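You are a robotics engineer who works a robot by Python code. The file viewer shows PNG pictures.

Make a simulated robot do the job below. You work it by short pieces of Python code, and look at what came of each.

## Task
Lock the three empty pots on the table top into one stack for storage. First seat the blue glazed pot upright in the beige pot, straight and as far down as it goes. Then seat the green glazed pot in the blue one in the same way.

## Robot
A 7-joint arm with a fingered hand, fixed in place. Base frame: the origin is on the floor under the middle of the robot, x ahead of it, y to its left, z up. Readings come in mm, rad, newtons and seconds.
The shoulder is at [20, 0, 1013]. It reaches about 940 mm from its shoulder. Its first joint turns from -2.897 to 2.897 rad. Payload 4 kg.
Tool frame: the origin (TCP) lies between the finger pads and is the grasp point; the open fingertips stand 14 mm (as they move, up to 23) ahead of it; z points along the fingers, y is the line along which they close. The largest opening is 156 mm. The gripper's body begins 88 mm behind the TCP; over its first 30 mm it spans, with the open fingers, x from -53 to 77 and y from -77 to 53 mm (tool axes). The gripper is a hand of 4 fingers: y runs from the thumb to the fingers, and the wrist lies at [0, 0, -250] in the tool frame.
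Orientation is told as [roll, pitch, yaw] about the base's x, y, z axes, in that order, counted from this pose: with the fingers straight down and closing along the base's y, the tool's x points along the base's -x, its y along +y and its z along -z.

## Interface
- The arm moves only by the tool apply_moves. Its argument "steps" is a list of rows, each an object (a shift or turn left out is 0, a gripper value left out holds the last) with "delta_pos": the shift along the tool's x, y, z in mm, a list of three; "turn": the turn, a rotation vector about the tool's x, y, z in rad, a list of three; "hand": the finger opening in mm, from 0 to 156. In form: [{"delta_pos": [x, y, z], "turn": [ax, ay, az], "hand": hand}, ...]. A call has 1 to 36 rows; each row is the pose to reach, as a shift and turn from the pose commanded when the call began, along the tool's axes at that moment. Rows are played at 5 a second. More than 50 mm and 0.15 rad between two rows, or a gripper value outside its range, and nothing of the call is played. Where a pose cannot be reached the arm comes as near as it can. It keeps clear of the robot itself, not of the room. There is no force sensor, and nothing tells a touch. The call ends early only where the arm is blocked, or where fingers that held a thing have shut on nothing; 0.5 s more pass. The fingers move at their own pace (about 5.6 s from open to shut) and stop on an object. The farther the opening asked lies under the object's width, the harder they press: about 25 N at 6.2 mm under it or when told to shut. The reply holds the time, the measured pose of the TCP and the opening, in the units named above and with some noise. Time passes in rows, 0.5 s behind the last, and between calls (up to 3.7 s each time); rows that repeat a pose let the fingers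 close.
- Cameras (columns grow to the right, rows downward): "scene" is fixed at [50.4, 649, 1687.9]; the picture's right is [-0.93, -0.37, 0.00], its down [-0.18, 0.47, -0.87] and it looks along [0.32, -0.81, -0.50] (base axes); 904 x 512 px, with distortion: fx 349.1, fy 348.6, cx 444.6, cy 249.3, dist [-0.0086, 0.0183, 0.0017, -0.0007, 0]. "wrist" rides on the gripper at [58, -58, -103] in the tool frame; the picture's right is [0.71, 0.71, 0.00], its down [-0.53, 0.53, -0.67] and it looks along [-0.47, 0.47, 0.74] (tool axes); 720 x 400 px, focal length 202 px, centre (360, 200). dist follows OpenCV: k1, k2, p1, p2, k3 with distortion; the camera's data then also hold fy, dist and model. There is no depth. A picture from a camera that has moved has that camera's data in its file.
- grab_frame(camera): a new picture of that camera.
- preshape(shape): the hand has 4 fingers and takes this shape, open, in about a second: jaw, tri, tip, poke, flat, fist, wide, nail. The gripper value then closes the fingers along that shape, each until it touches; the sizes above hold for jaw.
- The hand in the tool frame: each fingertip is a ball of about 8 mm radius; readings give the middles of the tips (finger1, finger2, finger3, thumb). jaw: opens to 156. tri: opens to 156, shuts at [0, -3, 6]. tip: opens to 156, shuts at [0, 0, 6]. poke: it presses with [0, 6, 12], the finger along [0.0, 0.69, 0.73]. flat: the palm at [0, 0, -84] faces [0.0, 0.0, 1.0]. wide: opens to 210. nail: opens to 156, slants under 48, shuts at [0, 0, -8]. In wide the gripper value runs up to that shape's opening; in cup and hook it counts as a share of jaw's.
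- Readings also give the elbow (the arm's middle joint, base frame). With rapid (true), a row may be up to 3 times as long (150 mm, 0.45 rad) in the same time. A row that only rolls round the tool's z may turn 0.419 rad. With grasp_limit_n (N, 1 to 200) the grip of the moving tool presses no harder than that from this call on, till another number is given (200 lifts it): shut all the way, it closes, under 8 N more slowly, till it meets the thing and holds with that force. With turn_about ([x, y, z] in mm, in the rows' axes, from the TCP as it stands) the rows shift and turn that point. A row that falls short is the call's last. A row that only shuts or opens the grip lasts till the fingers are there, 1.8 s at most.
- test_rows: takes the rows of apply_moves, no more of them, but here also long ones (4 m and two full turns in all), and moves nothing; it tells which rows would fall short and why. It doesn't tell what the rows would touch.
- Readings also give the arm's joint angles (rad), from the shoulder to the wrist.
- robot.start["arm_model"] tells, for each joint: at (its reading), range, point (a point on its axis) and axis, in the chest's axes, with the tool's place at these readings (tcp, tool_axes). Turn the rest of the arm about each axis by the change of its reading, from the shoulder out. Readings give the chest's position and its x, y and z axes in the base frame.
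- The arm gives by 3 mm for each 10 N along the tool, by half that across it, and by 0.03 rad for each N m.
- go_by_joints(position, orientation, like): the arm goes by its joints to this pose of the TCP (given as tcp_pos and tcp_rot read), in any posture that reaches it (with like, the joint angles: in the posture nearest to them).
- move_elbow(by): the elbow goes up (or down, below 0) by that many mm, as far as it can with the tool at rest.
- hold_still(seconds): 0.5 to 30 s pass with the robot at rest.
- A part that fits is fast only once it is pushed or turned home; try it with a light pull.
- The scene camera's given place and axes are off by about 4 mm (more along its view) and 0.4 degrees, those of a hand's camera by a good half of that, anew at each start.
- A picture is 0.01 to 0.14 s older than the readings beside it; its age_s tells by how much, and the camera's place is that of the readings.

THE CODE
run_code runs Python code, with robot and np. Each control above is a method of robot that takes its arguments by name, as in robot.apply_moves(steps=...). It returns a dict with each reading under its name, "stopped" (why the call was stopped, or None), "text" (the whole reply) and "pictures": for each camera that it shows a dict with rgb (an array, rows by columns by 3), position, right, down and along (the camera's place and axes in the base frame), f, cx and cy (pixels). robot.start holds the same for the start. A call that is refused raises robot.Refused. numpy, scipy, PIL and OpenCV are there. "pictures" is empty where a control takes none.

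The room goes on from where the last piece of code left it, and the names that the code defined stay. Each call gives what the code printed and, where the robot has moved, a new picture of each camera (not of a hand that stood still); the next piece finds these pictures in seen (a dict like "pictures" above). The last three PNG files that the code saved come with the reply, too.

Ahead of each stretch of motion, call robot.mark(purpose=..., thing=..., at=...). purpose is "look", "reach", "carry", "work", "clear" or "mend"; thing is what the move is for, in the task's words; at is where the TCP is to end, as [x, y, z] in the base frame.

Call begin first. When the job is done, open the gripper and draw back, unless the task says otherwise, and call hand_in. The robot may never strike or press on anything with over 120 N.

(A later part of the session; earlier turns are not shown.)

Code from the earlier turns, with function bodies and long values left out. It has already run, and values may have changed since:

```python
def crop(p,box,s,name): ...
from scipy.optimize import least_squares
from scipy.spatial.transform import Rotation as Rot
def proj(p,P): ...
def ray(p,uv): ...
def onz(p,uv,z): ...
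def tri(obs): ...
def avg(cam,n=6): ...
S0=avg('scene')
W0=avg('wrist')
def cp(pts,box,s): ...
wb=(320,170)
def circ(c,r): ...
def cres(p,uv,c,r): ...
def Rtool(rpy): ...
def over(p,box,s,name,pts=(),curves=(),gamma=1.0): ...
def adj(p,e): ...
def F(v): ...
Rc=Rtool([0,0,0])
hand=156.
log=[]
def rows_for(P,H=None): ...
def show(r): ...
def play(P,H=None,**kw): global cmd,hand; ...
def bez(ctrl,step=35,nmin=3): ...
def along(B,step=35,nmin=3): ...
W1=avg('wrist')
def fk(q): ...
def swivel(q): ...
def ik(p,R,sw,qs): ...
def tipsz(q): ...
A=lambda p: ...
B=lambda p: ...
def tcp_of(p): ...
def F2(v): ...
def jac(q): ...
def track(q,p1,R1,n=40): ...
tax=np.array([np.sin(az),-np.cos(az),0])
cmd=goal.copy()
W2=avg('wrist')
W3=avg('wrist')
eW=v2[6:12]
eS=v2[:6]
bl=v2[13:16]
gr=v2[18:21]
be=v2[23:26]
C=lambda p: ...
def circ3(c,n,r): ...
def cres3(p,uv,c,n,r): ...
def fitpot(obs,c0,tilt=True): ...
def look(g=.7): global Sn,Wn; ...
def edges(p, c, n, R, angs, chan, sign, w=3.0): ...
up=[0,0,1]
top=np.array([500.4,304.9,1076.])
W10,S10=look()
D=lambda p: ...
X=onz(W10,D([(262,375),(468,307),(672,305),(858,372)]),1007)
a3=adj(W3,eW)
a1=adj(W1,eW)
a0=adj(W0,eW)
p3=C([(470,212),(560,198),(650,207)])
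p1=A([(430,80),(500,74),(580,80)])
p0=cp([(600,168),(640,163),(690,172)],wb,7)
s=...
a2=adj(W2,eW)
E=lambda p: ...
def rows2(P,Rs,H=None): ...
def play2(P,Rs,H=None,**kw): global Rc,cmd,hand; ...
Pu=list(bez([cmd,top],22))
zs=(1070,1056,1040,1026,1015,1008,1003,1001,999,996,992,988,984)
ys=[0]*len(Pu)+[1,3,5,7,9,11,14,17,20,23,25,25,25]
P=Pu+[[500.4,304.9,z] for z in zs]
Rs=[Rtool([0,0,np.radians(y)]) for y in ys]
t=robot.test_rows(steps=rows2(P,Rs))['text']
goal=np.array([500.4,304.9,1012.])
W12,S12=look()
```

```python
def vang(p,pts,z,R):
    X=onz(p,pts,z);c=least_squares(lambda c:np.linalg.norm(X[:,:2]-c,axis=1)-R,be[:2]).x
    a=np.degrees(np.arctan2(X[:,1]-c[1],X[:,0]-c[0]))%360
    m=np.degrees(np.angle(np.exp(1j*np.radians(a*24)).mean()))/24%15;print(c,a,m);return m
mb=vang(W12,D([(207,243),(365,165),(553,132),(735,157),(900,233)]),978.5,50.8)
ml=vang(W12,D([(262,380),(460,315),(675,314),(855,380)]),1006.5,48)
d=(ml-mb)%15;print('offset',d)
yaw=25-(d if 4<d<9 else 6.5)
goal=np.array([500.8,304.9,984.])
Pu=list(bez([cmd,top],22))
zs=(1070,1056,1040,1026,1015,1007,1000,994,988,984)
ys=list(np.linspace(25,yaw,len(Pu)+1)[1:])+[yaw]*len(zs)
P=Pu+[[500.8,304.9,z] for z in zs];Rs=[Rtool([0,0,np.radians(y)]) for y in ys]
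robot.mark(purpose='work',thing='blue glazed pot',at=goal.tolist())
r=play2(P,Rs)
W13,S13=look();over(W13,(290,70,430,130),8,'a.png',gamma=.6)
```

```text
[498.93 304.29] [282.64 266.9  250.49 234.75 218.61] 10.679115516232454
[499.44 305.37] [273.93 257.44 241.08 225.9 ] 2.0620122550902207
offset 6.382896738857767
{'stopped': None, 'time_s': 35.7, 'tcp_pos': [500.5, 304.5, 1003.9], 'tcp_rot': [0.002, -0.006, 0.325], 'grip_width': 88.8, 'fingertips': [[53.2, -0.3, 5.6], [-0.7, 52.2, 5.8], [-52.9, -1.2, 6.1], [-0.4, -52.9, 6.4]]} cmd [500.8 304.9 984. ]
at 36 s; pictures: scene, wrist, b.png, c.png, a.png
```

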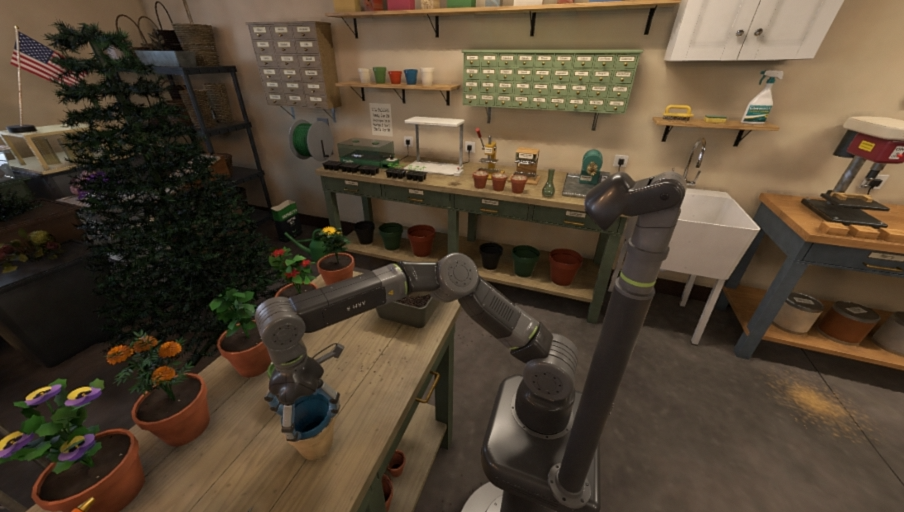

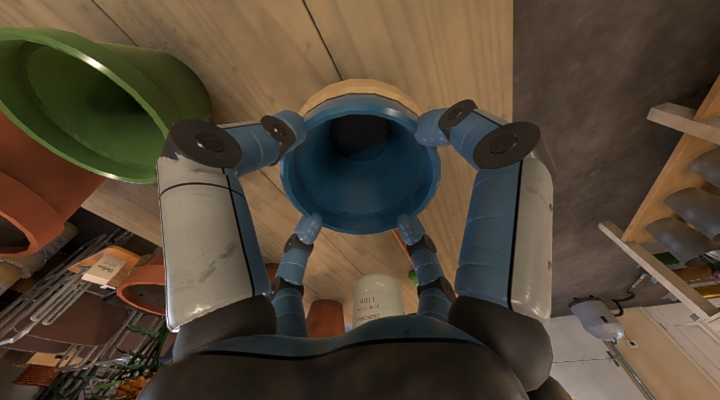

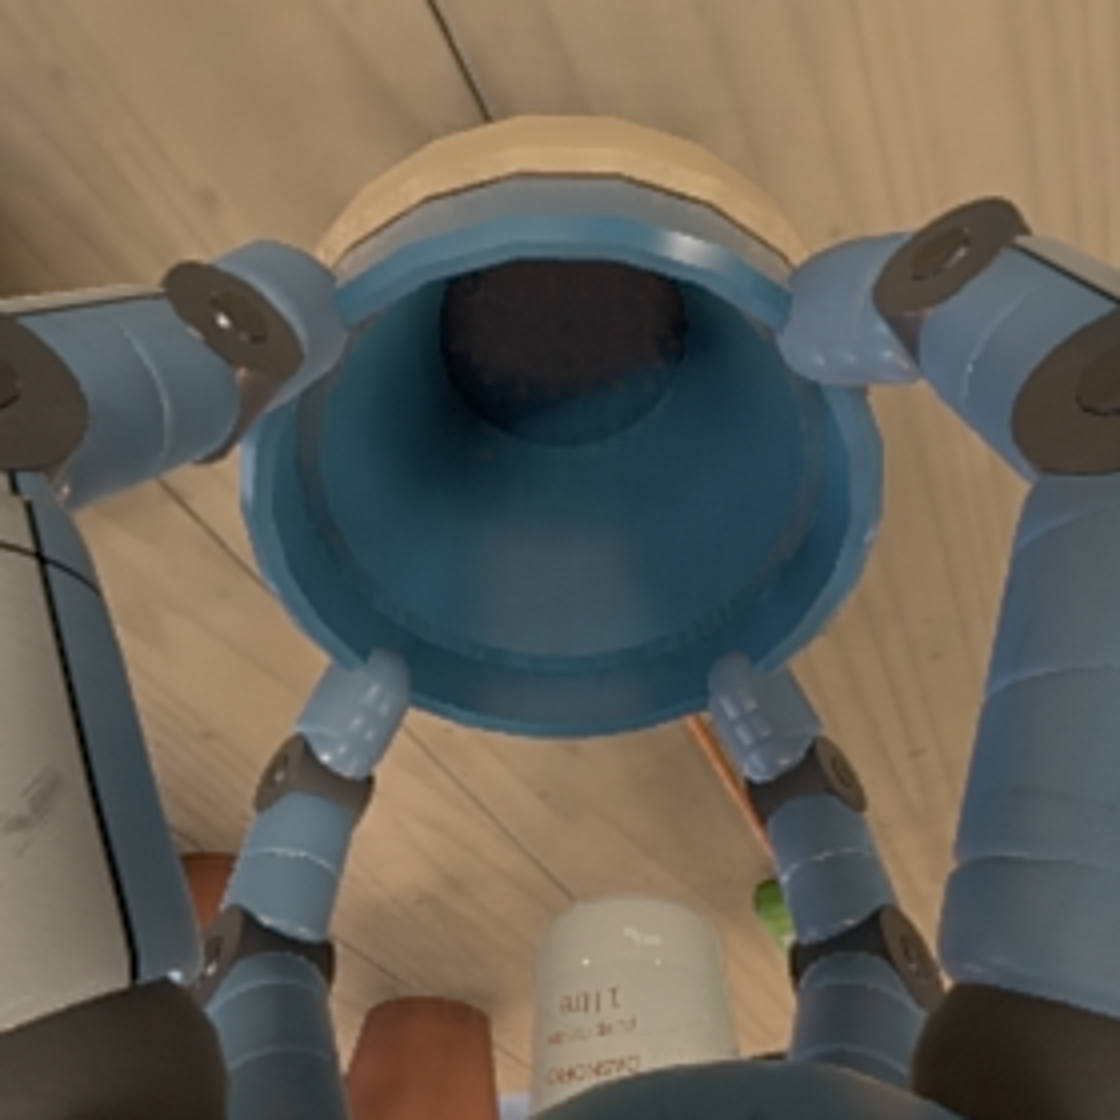

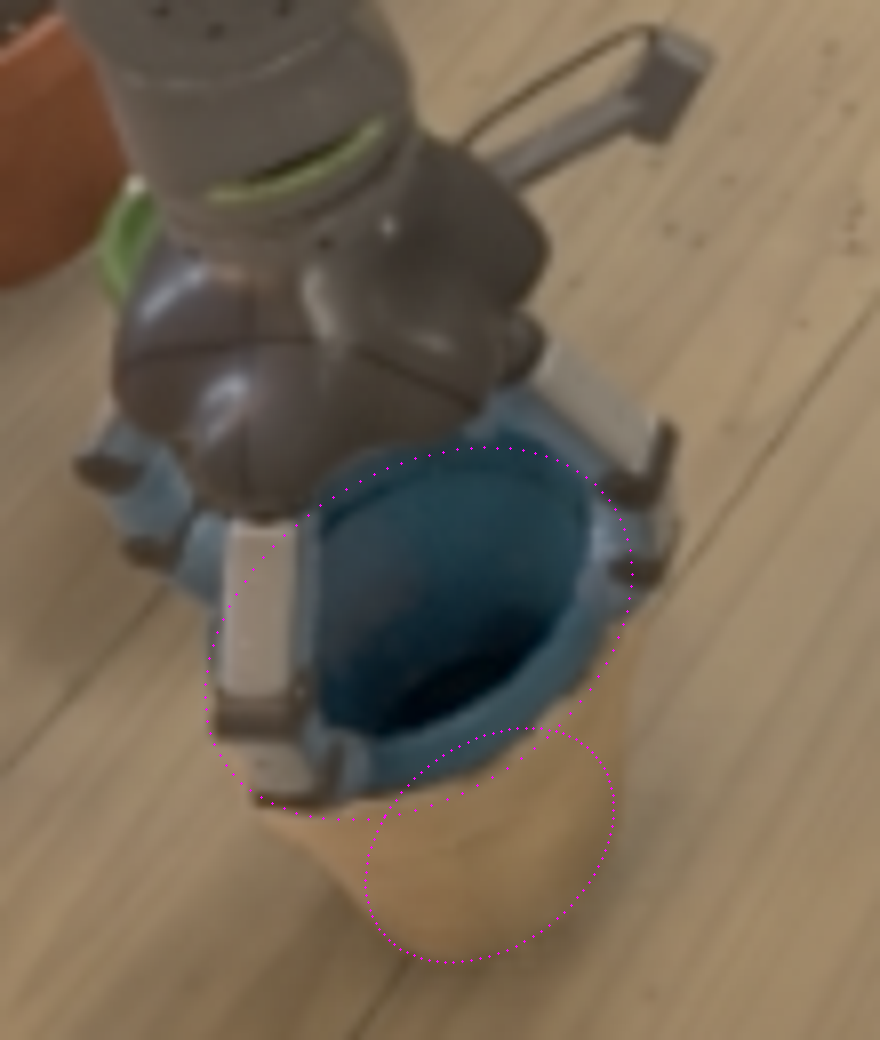

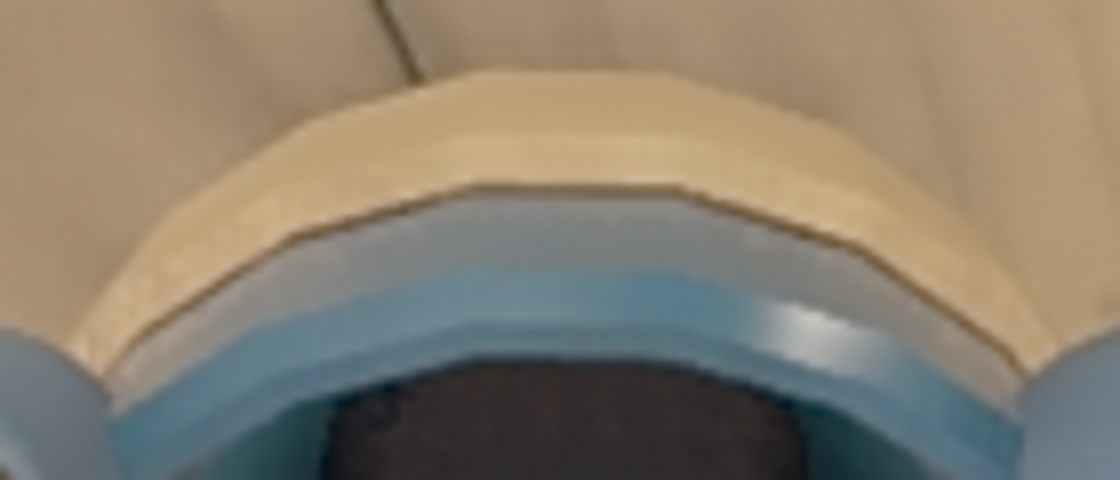

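```python
over(W12,(0,0,220,200),5,'a.png',gamma=.7,curves=[proj(W12,circ(gr,51.5)),proj(W12,circ(gr,46.3)),proj(W12,circ([gr[0],gr[1],876.6],31.5))])
S=adj(S0,eS);G=lambda p:cp(p,(180,220),3)
for rim,base in(([(113,375),(130,398),(165,403),(215,390),(260,360),(276,330),(262,307),(235,300)],[(180,465),(210,471),(245,460)]),([(286,238),(300,258),(340,262),(390,242),(414,212),(400,190),(305,207)],[(340,322),(365,326),(400,312),(414,285)])):
    a=G(rim);b=G(base);c=onz(S,a,1000).mean(0)
    s=least_squares(lambda u:np.r_[cres(S,a,u[:3],u[3]),cres(S,b,[u[0],u[1],876.6],u[3]*.655)],np.r_[c,70]);u=s.x
    print(u,'dist',np.linalg.norm(u[:2]-gr[:2]),'az',np.degrees(np.arctan2(u[1]-gr[1],u[0]-gr[0])))
Rg=Rot.from_rotvec(tax*.06).as_matrix()@Rc
PP=[[500.8,304.9,1040],[656,196,1010],[656.5,196,961],[650,196,985],[560,215,1110],[501,305,1115],[501,305,1000]]
print(robot.test_rows(steps=rows2(PP,[Rc]+[Rg]*6))['text'])
print(robot.test_rows(steps=rows2(PP,[Rc]+[Rg]*4+[Rc]*2))['text'])
```

```text
[823.31 173.13 990.55  66.98] dist 168.39615178951834 az -7.857260927647335
[826.84 -35.38 987.19  67.07] dist 287.4455186759203 az -53.656601511890415
every row is in reach
fingertips at the last pose, as now bent (base frame): [[451.0, 288.0, 991.0], [486.0, 355.0, 994.0], [552.0, 321.0, 997.0], [518.0, 255.0, 994.0]]
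every row is in reach
fingertips at the last pose, as now bent (base frame): [[451.0, 288.0, 994.0], [485.0, 355.0, 994.0], [552.0, 321.0, 994.0], [518.0, 255.0, 994.0]]
at 36 s; pictures: scene, wrist, a.png
```

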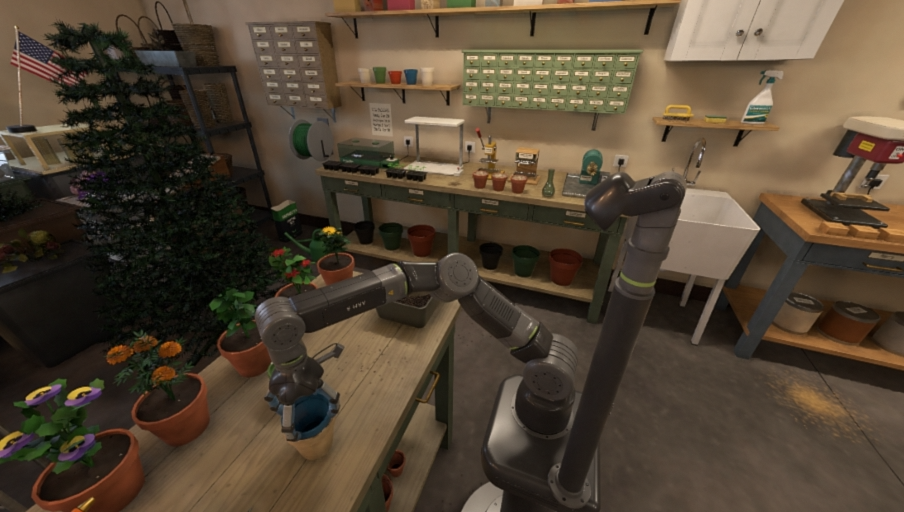

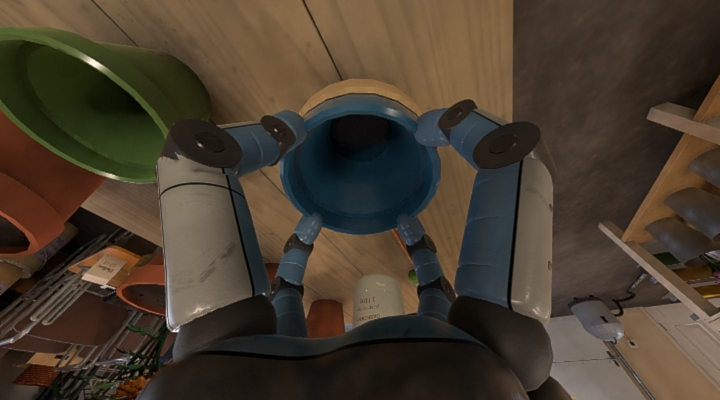

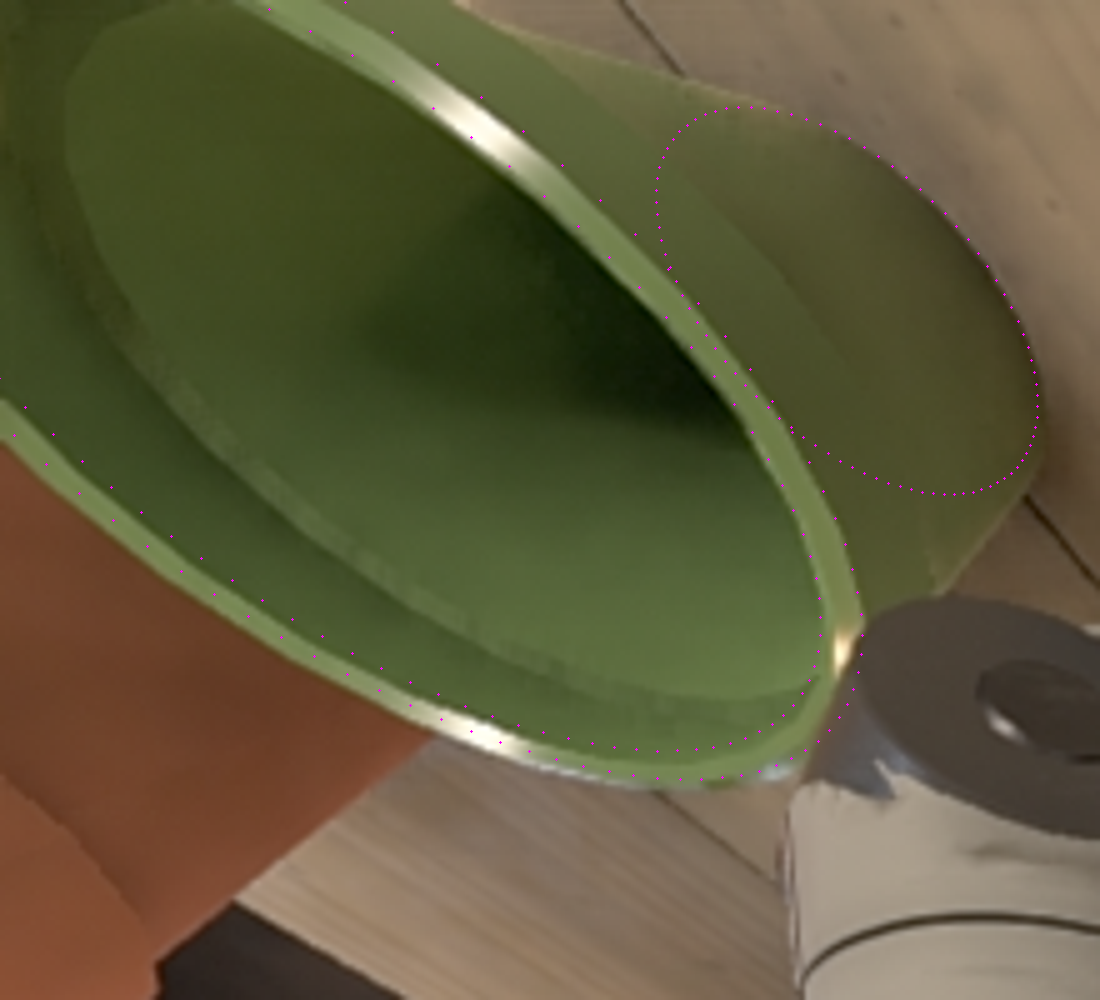

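```python
from scipy.spatial.transform import Slerp
def slerp(Ra,Rb,us):return list(Slerp([0,1],Rot.from_matrix([Ra,Rb]))(np.clip(us,0,1)).as_matrix())
def ss(u):u=np.clip(u,0,1);return 3*u*u-2*u**3
Rv=Rtool([0,0,np.radians(40)]);Rg=Rot.from_rotvec(tax*.055).as_matrix()@Rv
goal=np.array([656.5,196,1000.])
rel=np.array([500.8,304.9,1005.])
P=bez([rel,rel+[0,0,60],[505,302,1050],[654,196,1060],goal],32)
Rs=slerp(Rc,Rg,ss((np.arange(1,len(P)+1)-2)/(len(P)-2)));print(P)
t=robot.test_rows(steps=rows2(list(P)+[[657.5,196,961],[650,196,985],[560,215,1110],[501,305,1115],[501,305,1000]],Rs+[Rg]*3+[Rv]*2))['text'];print(t)
if t.startswith('every'):
    robot.mark(purpose='clear',thing='blue glazed pot',at=rel.tolist())
    r=play([[500.8,304.9,992],[500.8,304.9,1000],rel,rel],[78,78,78,120.])
    robot.mark(purpose='reach',thing='green glazed pot',at=goal.tolist())
    if r['grip_width']>112:
        r=play2(P,Rs);print(r['joint angles'])
    W14,S14=look()
    over(W14,(220,50,500,330),4,'b.png',gamma=.7,curves=[proj(W14,circ(gr,51.5)),proj(W14,circ(gr,46.3))])
```

```text
[[ 500.82  304.89 1009.72]
 [ 501.34  304.52 1022.74]
 [ 507.53  300.14 1040.45]
 [ 526.11  286.97 1049.07]
 [ 548.95  270.81 1050.35]
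 [ 573.15  253.72 1048.43]
 [ 597.18  236.8  1044.15]
 [ 619.47  221.17 1037.52]
 [ 638.23  208.13 1028.21]
 [ 651.01  199.42 1016.19]
 [ 655.95  196.25 1004.67]
 [ 656.5   196.   1000.  ]]
every row is in reach
fingertips at the last pose, as now bent (base frame): [[460.0, 271.0, 994.0], [468.0, 345.0, 994.0], [542.0, 338.0, 994.0], [535.0, 264.0, 994.0]]
{'stopped': None, 'time_s': 37.8, 'tcp_pos': [501.3, 304.6, 1006.1], 'tcp_rot': [0.001, 0.002, 0.326], 'grip_width': 119.0, 'fingertips': [[68.3, -0.3, 5.9], [-0.1, 67.8, 6.2], [-66.6, 0.3, 6.7], [0.2, -68.2, 6.0]]} cmd [ 500.8  304.9 1005. ]
{'stopped': None, 'time_s': 40.2, 'tcp_pos': [641.8, 204.4, 1022.1], 'tcp_rot': [-0.014, -0.041, 0.639], 'grip_width': 119.0, 'fingertips': [[68.3, -0.3, 5.9], [-0.1, 67.8, 6.2], [-68.1, -0.3, 5.4], [0.2, -68.2, 6.0]]} cmd [ 656.5  196.  1000. ]
[-0.188, 1.124, 1.1, 0.253, 2.126, -1.848, 1.356]
at 40 s; pictures: scene, wrist, c.png, b.png
```

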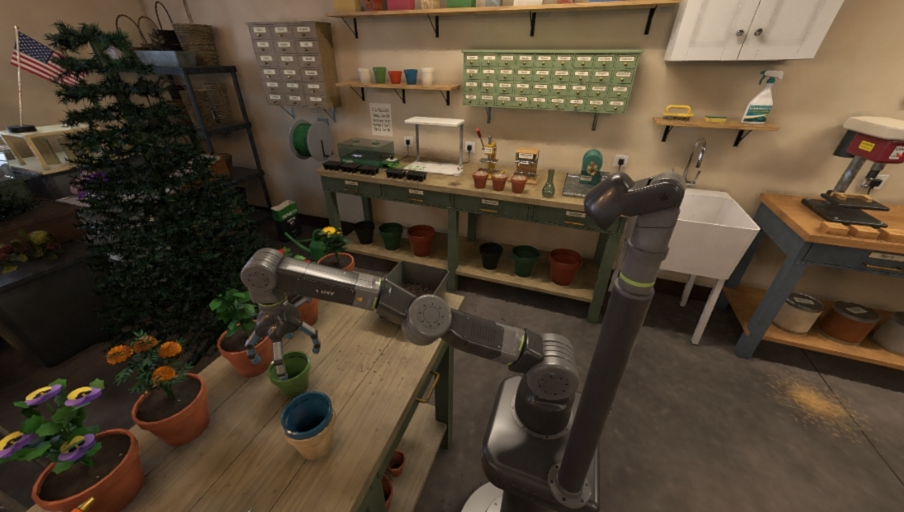

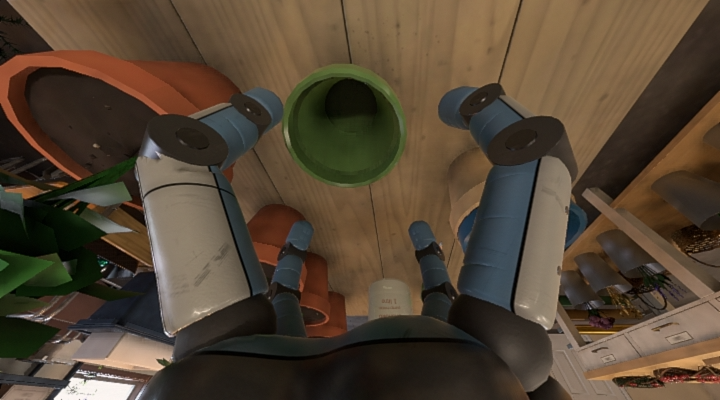

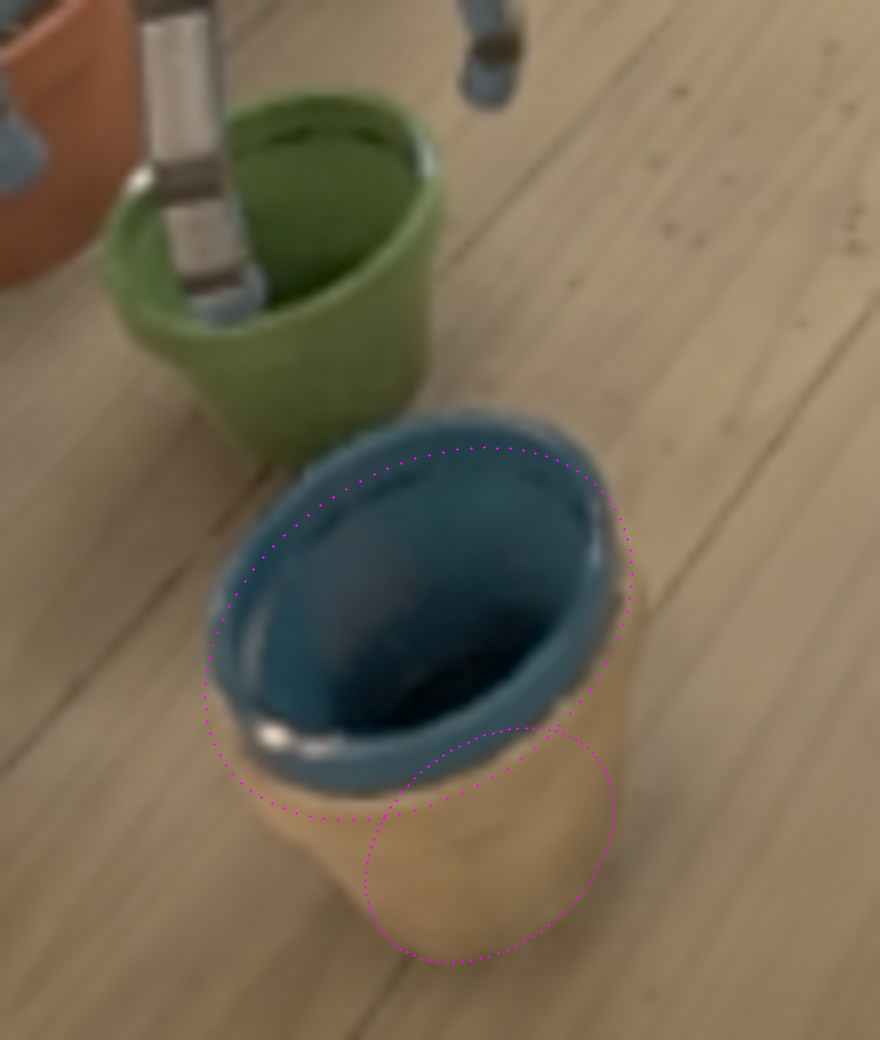

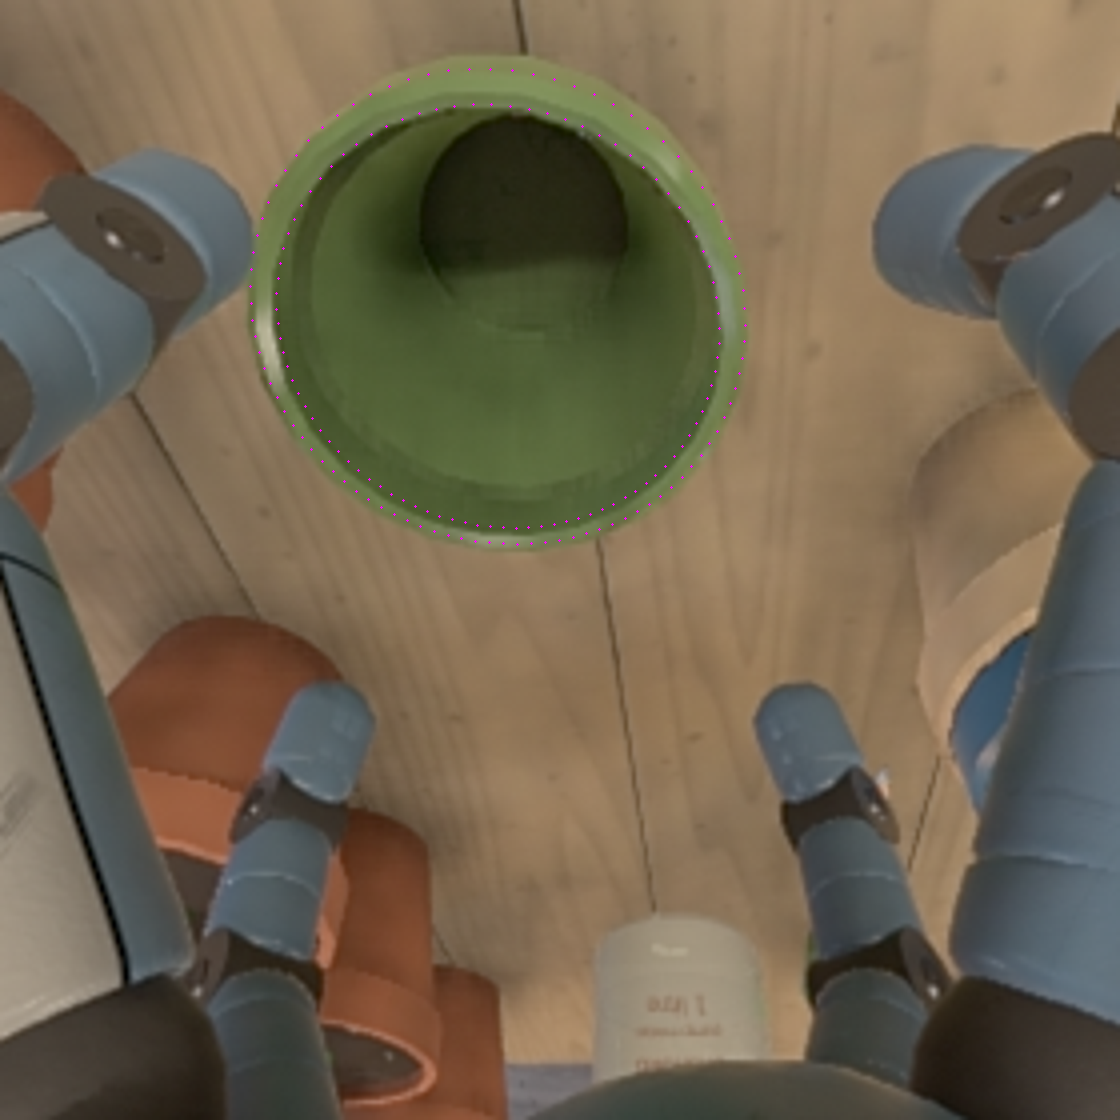

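```python
print(r['text'])
import re
def tips_at(row):
    t=robot.test_rows(steps=[row])['text'];return np.array(eval(re.search(r'frame\): (\[\[.*\]\])',t).group(1)))
def getcmd(ft):
    # the commanded pose, from where test_rows puts the fingertips
    A_=[];B_=[]
    for d in([0,0,0],[400.3,0,0],[-400.6,0,0],[0,400.2,0],[0,-400.7,0],[0,0,400.4],[0,0,-400.9],[3.3,2.7,1.4],[-7.6,4.4,-2.8]):
        B_.append(tips_at({'delta_pos':d}).mean(0));A_.append(np.mean(ft,0)+d)
    A_=np.array(A_);B_=np.array(B_);R=Rot.align_vectors(B_-B_.mean(0),A_-A_.mean(0))[0].as_matrix()
    return B_.mean(0)-R@A_.mean(0),R
pc,Rcc=getcmd(r['fingertips']);rpy=lambda R:Rot.from_matrix(R@np.diag([-1,1,-1.])).as_euler('xyz').round(4).tolist()
print(pc,rpy(Rcc),[rpy(R) for R in Rs[8:]])
e=edges(W14,gr,up,51.5,list(range(20,200,5))+list(range(320,345,5)),[1,-1,0],1)
e2=edges(W14,gr,up,46.3,range(230,300,5),[0,1,0],1)
u=fitpot([(W14,e,0,51.8),(W14,e2,0,46.5)],gr,False)
over(W14,(275,55,415,195),8,'a.png',pts=np.r_[e,e2],gamma=.7)
```

```text
time_s: 40.2
tcp_pos: [641.8, 204.4, 1022.1]
tcp_rot: [-0.014, -0.041, 0.639]
grip_width: 119.0
shape: jaw
fingertips: [[68.3, -0.3, 5.9], [-0.1, 67.8, 6.2], [-68.1, -0.3, 5.4], [0.2, -68.2, 6.0]]
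joint angles: [-0.188, 1.124, 1.1, 0.253, 2.126, -1.848, 1.356]
elbow: [312.5, 89.7, 1142.0]
out of reach, approached as far as the arm can: row 10 (row 10: the arm is stretched; short by 11.0 mm and 0.017 rad)
joints allow a turn about the tool's z of: [1.571, -4.363]
chest position: [-0.3, 1.2, 1014.1]
chest axes: [[1.0, 0.0, 0.0], [0.0, 1.0, 0.0], [0.0, 0.0, 1.0]]
[ 642.18  204.12 1021.65] [-0.0172, -0.0431, 0.6389] [[-0.0152, -0.0405, 0.6178], [-0.0183, -0.0458, 0.6597], [-0.0206, -0.0494, 0.6882], [-0.0214, -0.0507, 0.6987]]
rim [656.75 197.14 964.45] tilt deg [0. 0.] rms 0.52
at 40 s; pictures: scene, wrist, a.png
```

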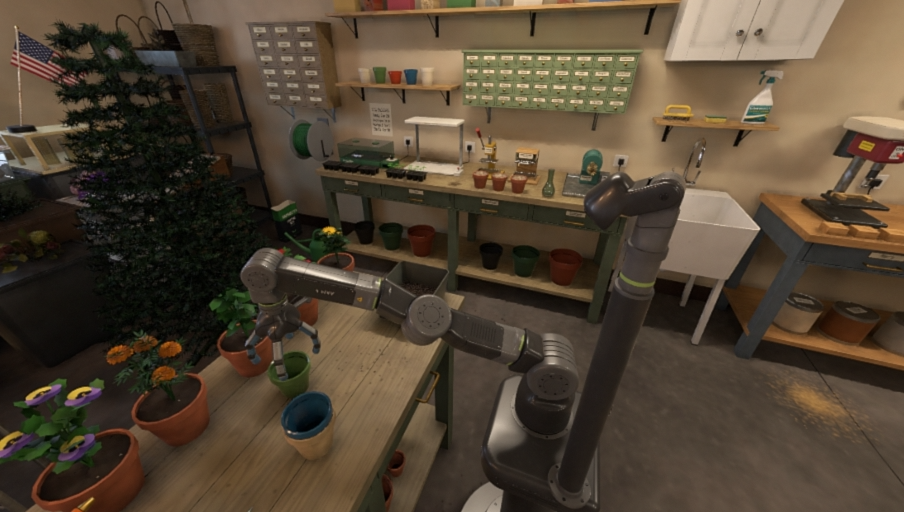

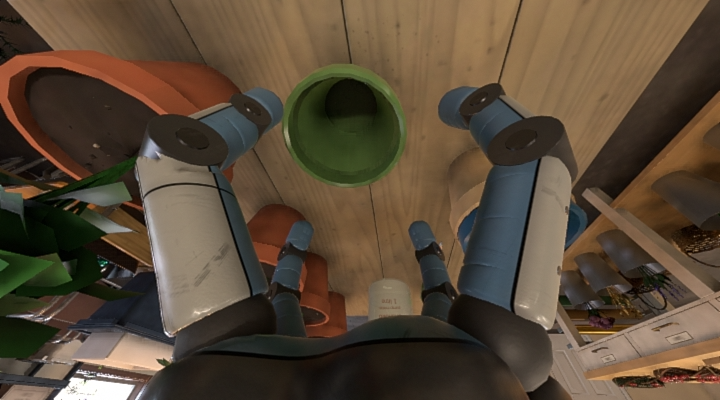

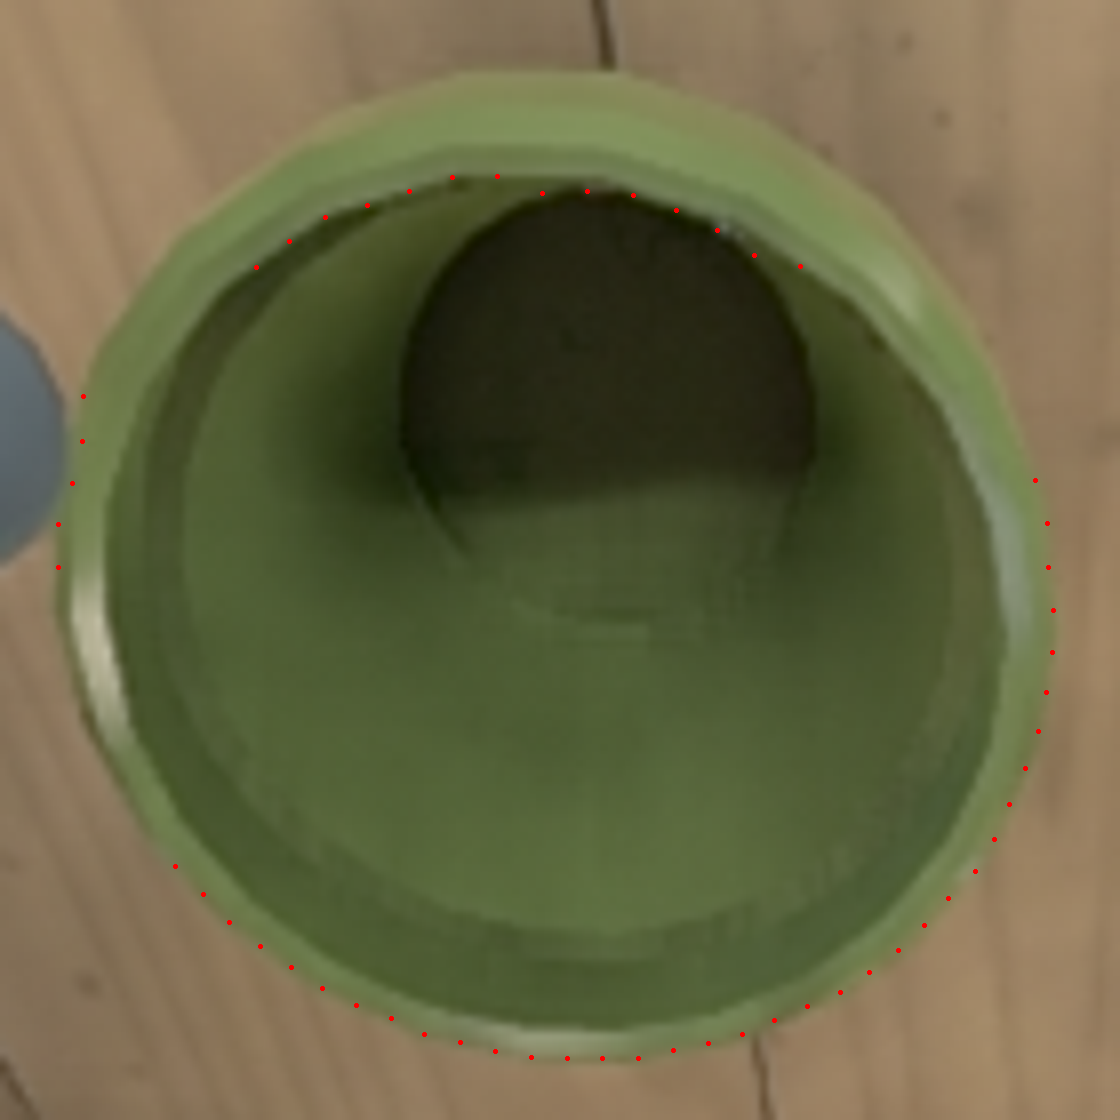

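```python
cmd=pc.copy();Rc=Rcc.copy();gr=np.array([656.8,197.0,964.3])
Rg=Rot.from_rotvec(tax*.06).as_matrix()@Rv
goal=np.array([656.5,196.9,960.5])
P=bez([cmd,[648,200,1000],[656.5,196.9,990],goal],16)
Rs=slerp(Rc,Rg,np.arange(1,len(P)+1)/3)
wd=lambda P,Rs:np.array([np.linalg.norm(np.array(p)-250*R[:,2]-[20,0,1013]) for p,R in zip(P,Rs)])
print(wd([cmd],[Rc]),np.c_[P,wd(P,Rs)])
t=robot.test_rows(steps=rows2(P,Rs))['text'];print(t)
if t.startswith('every'):
    robot.mark(purpose='reach',thing='green glazed pot',at=goal.tolist())
    r=play2(P,Rs);print(r['text'])
    W15,S15=look()
    over(W15,(220,50,500,330),4,'b.png',gamma=.7,curves=[proj(W15,circ(gr,51.8)),proj(W15,circ(gr,46.5))])
    over(S15,(210,270,350,420),7,'c.png',gamma=.7)
```

```text
[693.2] [[ 643.46  203.25 1017.18  691.34]
 [ 647.21  201.08 1006.2   689.  ]
 [ 652.18  198.67  991.89  686.78]
 [ 655.45  197.3   976.98  684.54]
 [ 656.42  196.93  965.22  681.75]
 [ 656.5   196.9   960.5   680.43]]
every row is in reach
fingertips at the last pose, as now bent (base frame): [[605.0, 153.0, 951.0], [613.0, 249.0, 953.0], [709.0, 240.0, 958.0], [701.0, 145.0, 956.0]]
{'stopped': None, 'time_s': 41.8, 'tcp_pos': [654.4, 196.0, 960.8], 'tcp_rot': [-0.024, -0.056, 0.695], 'grip_width': 119.0, 'fingertips': [[68.3, -0.3, 5.9], [-0.1, 67.8, 6.2], [-68.1, -0.3, 5.4], [0.2, -68.2, 6.0]]} cmd [656.5 196.9 960.5]
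time_s: 41.8
tcp_pos: [654.4, 196.0, 960.8]
tcp_rot: [-0.024, -0.056, 0.695]
grip_width: 119.0
shape: jaw
fingertips: [[68.3, -0.3, 5.9], [-0.1, 67.8, 6.2], [-68.1, -0.3, 5.4], [0.2, -68.2, 6.0]]
joint angles: [0.023, 1.129, 1.178, 0.632, 2.121, -1.653, 1.435]
elbow: [320.9, 27.3, 1140.4]
joints allow a turn about the tool's z of: [1.571, -4.363]
chest position: [-0.3, 1.2, 1014.1]
chest axes: [[1.0, 0.0, 0.0], [0.0, 1.0, 0.0], [0.0, 0.0, 1.0]]
at 42 s; pictures: scene, wrist, b.png, c.png
```

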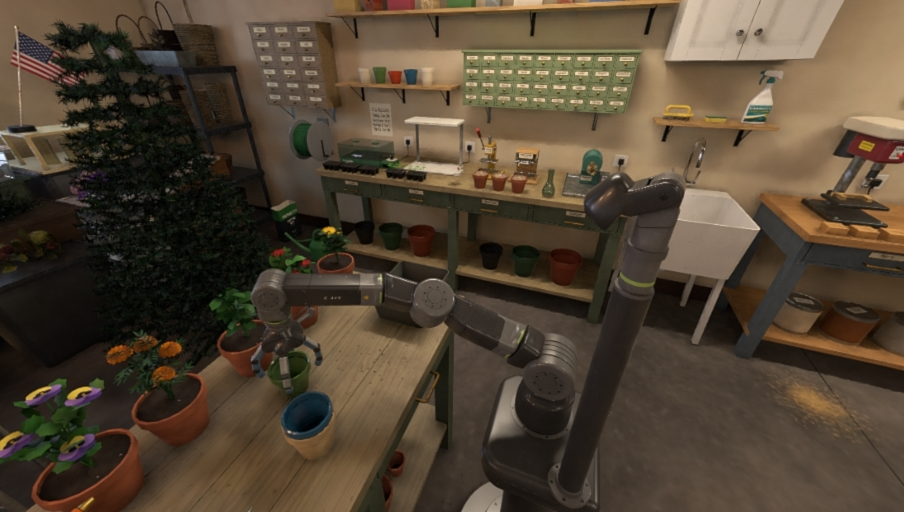

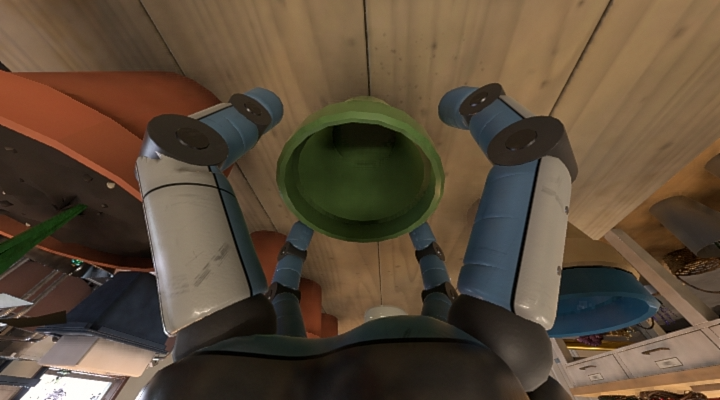

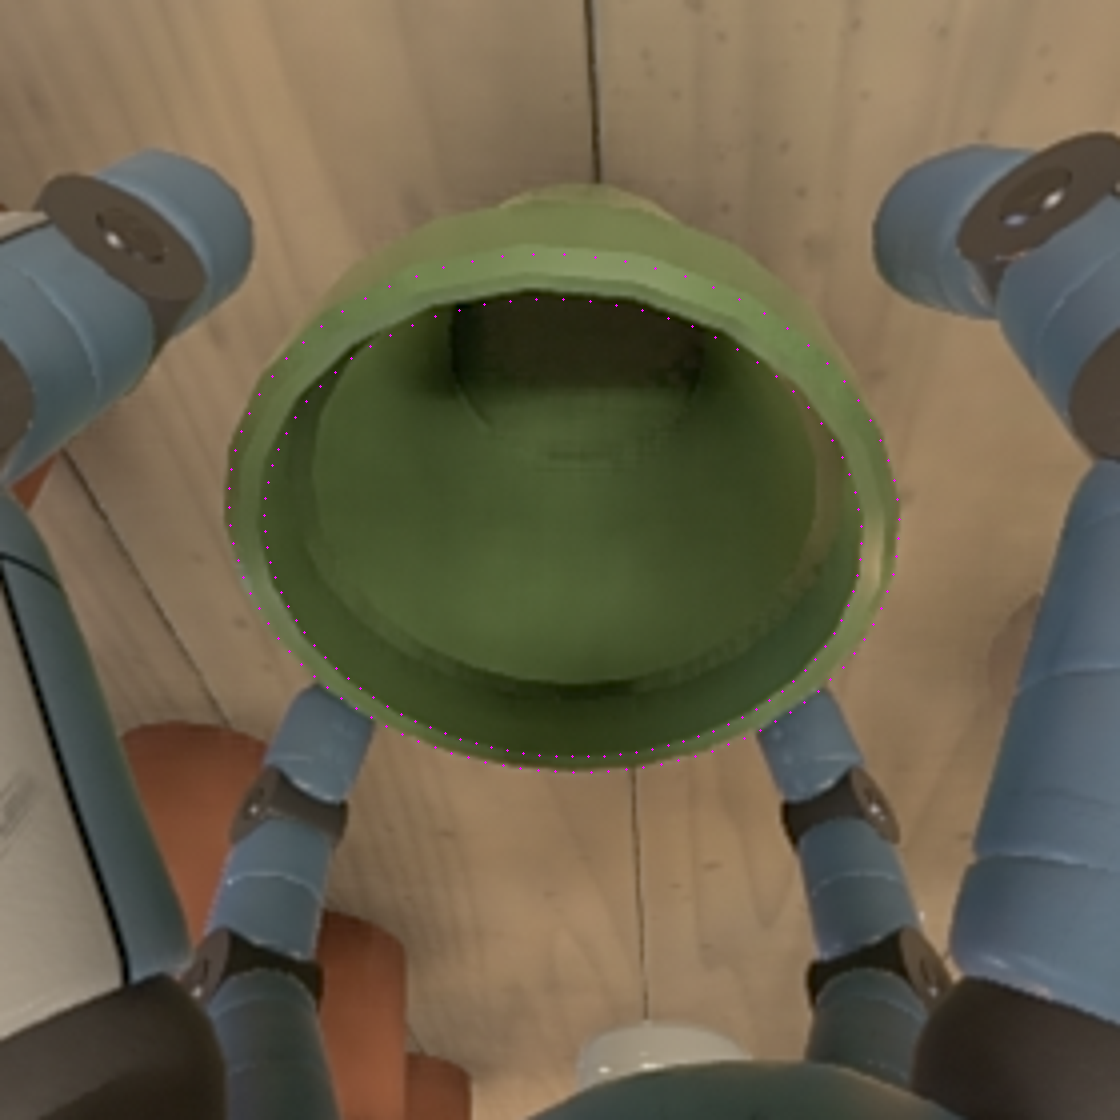

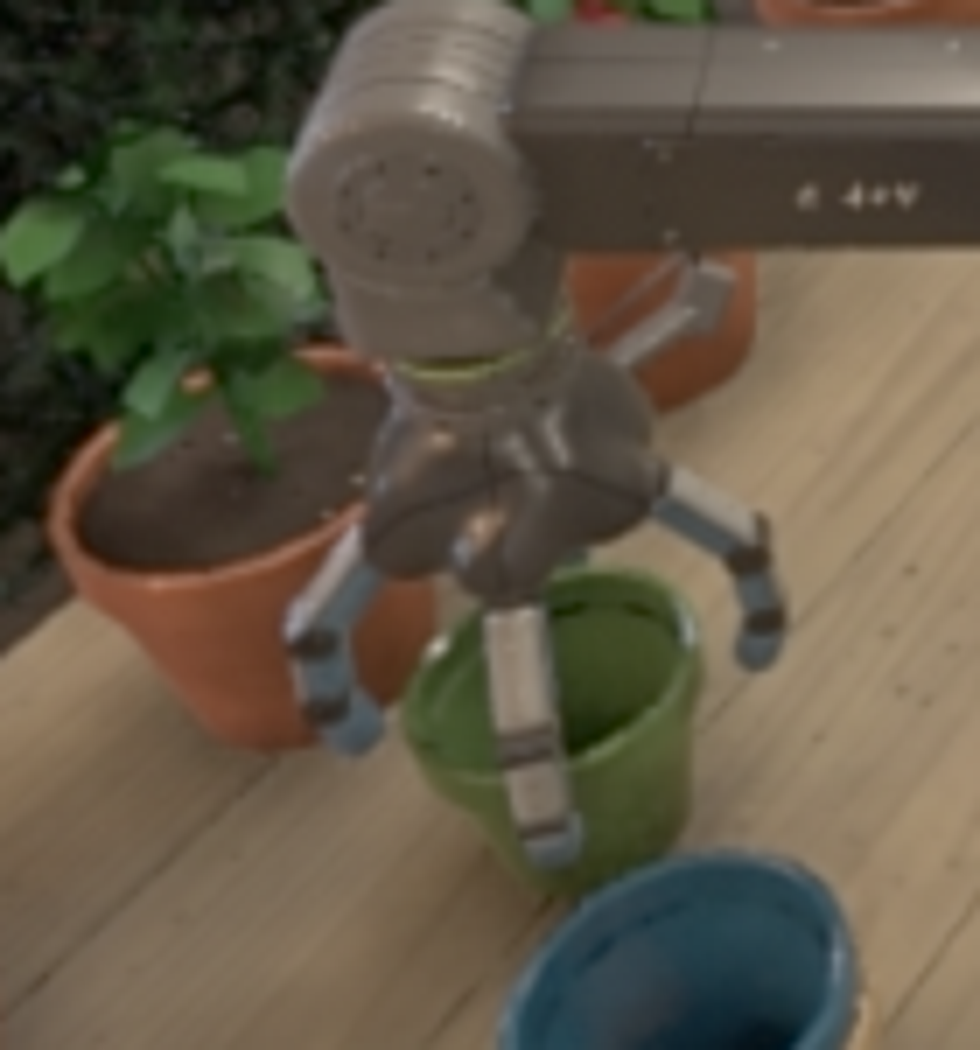

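```python
robot.mark(purpose='reach',thing='green glazed pot',at=cmd.tolist())
r=play([cmd],[76.],grasp_limit_n=25)
W16=adj(avg('wrist',3),eW);over(W16,(220,50,500,330),4,'a.png',gamma=.7)
if 82<r['grip_width']<106:
    goal=np.array([646,197,985.])
    P=bez([cmd,cmd+[0,0,14],goal],10);print(wd(P,[Rc]*len(P)))
    robot.mark(purpose='carry',thing='green glazed pot',at=goal.tolist())
    r=play(P)
    W17,S17=look()
```

```text
{'stopped': None, 'time_s': 43.3, 'tcp_pos': [654.4, 196.1, 960.6], 'tcp_rot': [-0.024, -0.055, 0.695], 'grip_width': 92.3, 'fingertips': [[53.0, -1.3, 6.2], [0.3, 52.7, 6.3], [-54.3, -0.9, 6.3], [-0.1, -56.1, 5.4]]} cmd [656.5 196.9 960.5]
[681.15 682.04 681.4  679.54 678.47]
{'stopped': None, 'time_s': 44.8, 'tcp_pos': [645.5, 194.4, 984.3], 'tcp_rot': [-0.024, -0.055, 0.695], 'grip_width': 92.3, 'fingertips': [[53.0, -1.3, 6.2], [0.3, 52.7, 6.3], [-54.3, -0.9, 6.3], [-0.1, -56.1, 5.4]]} cmd [646. 197. 985.]
at 45 s; pictures: scene, wrist, a.png, b.png, c.png
```

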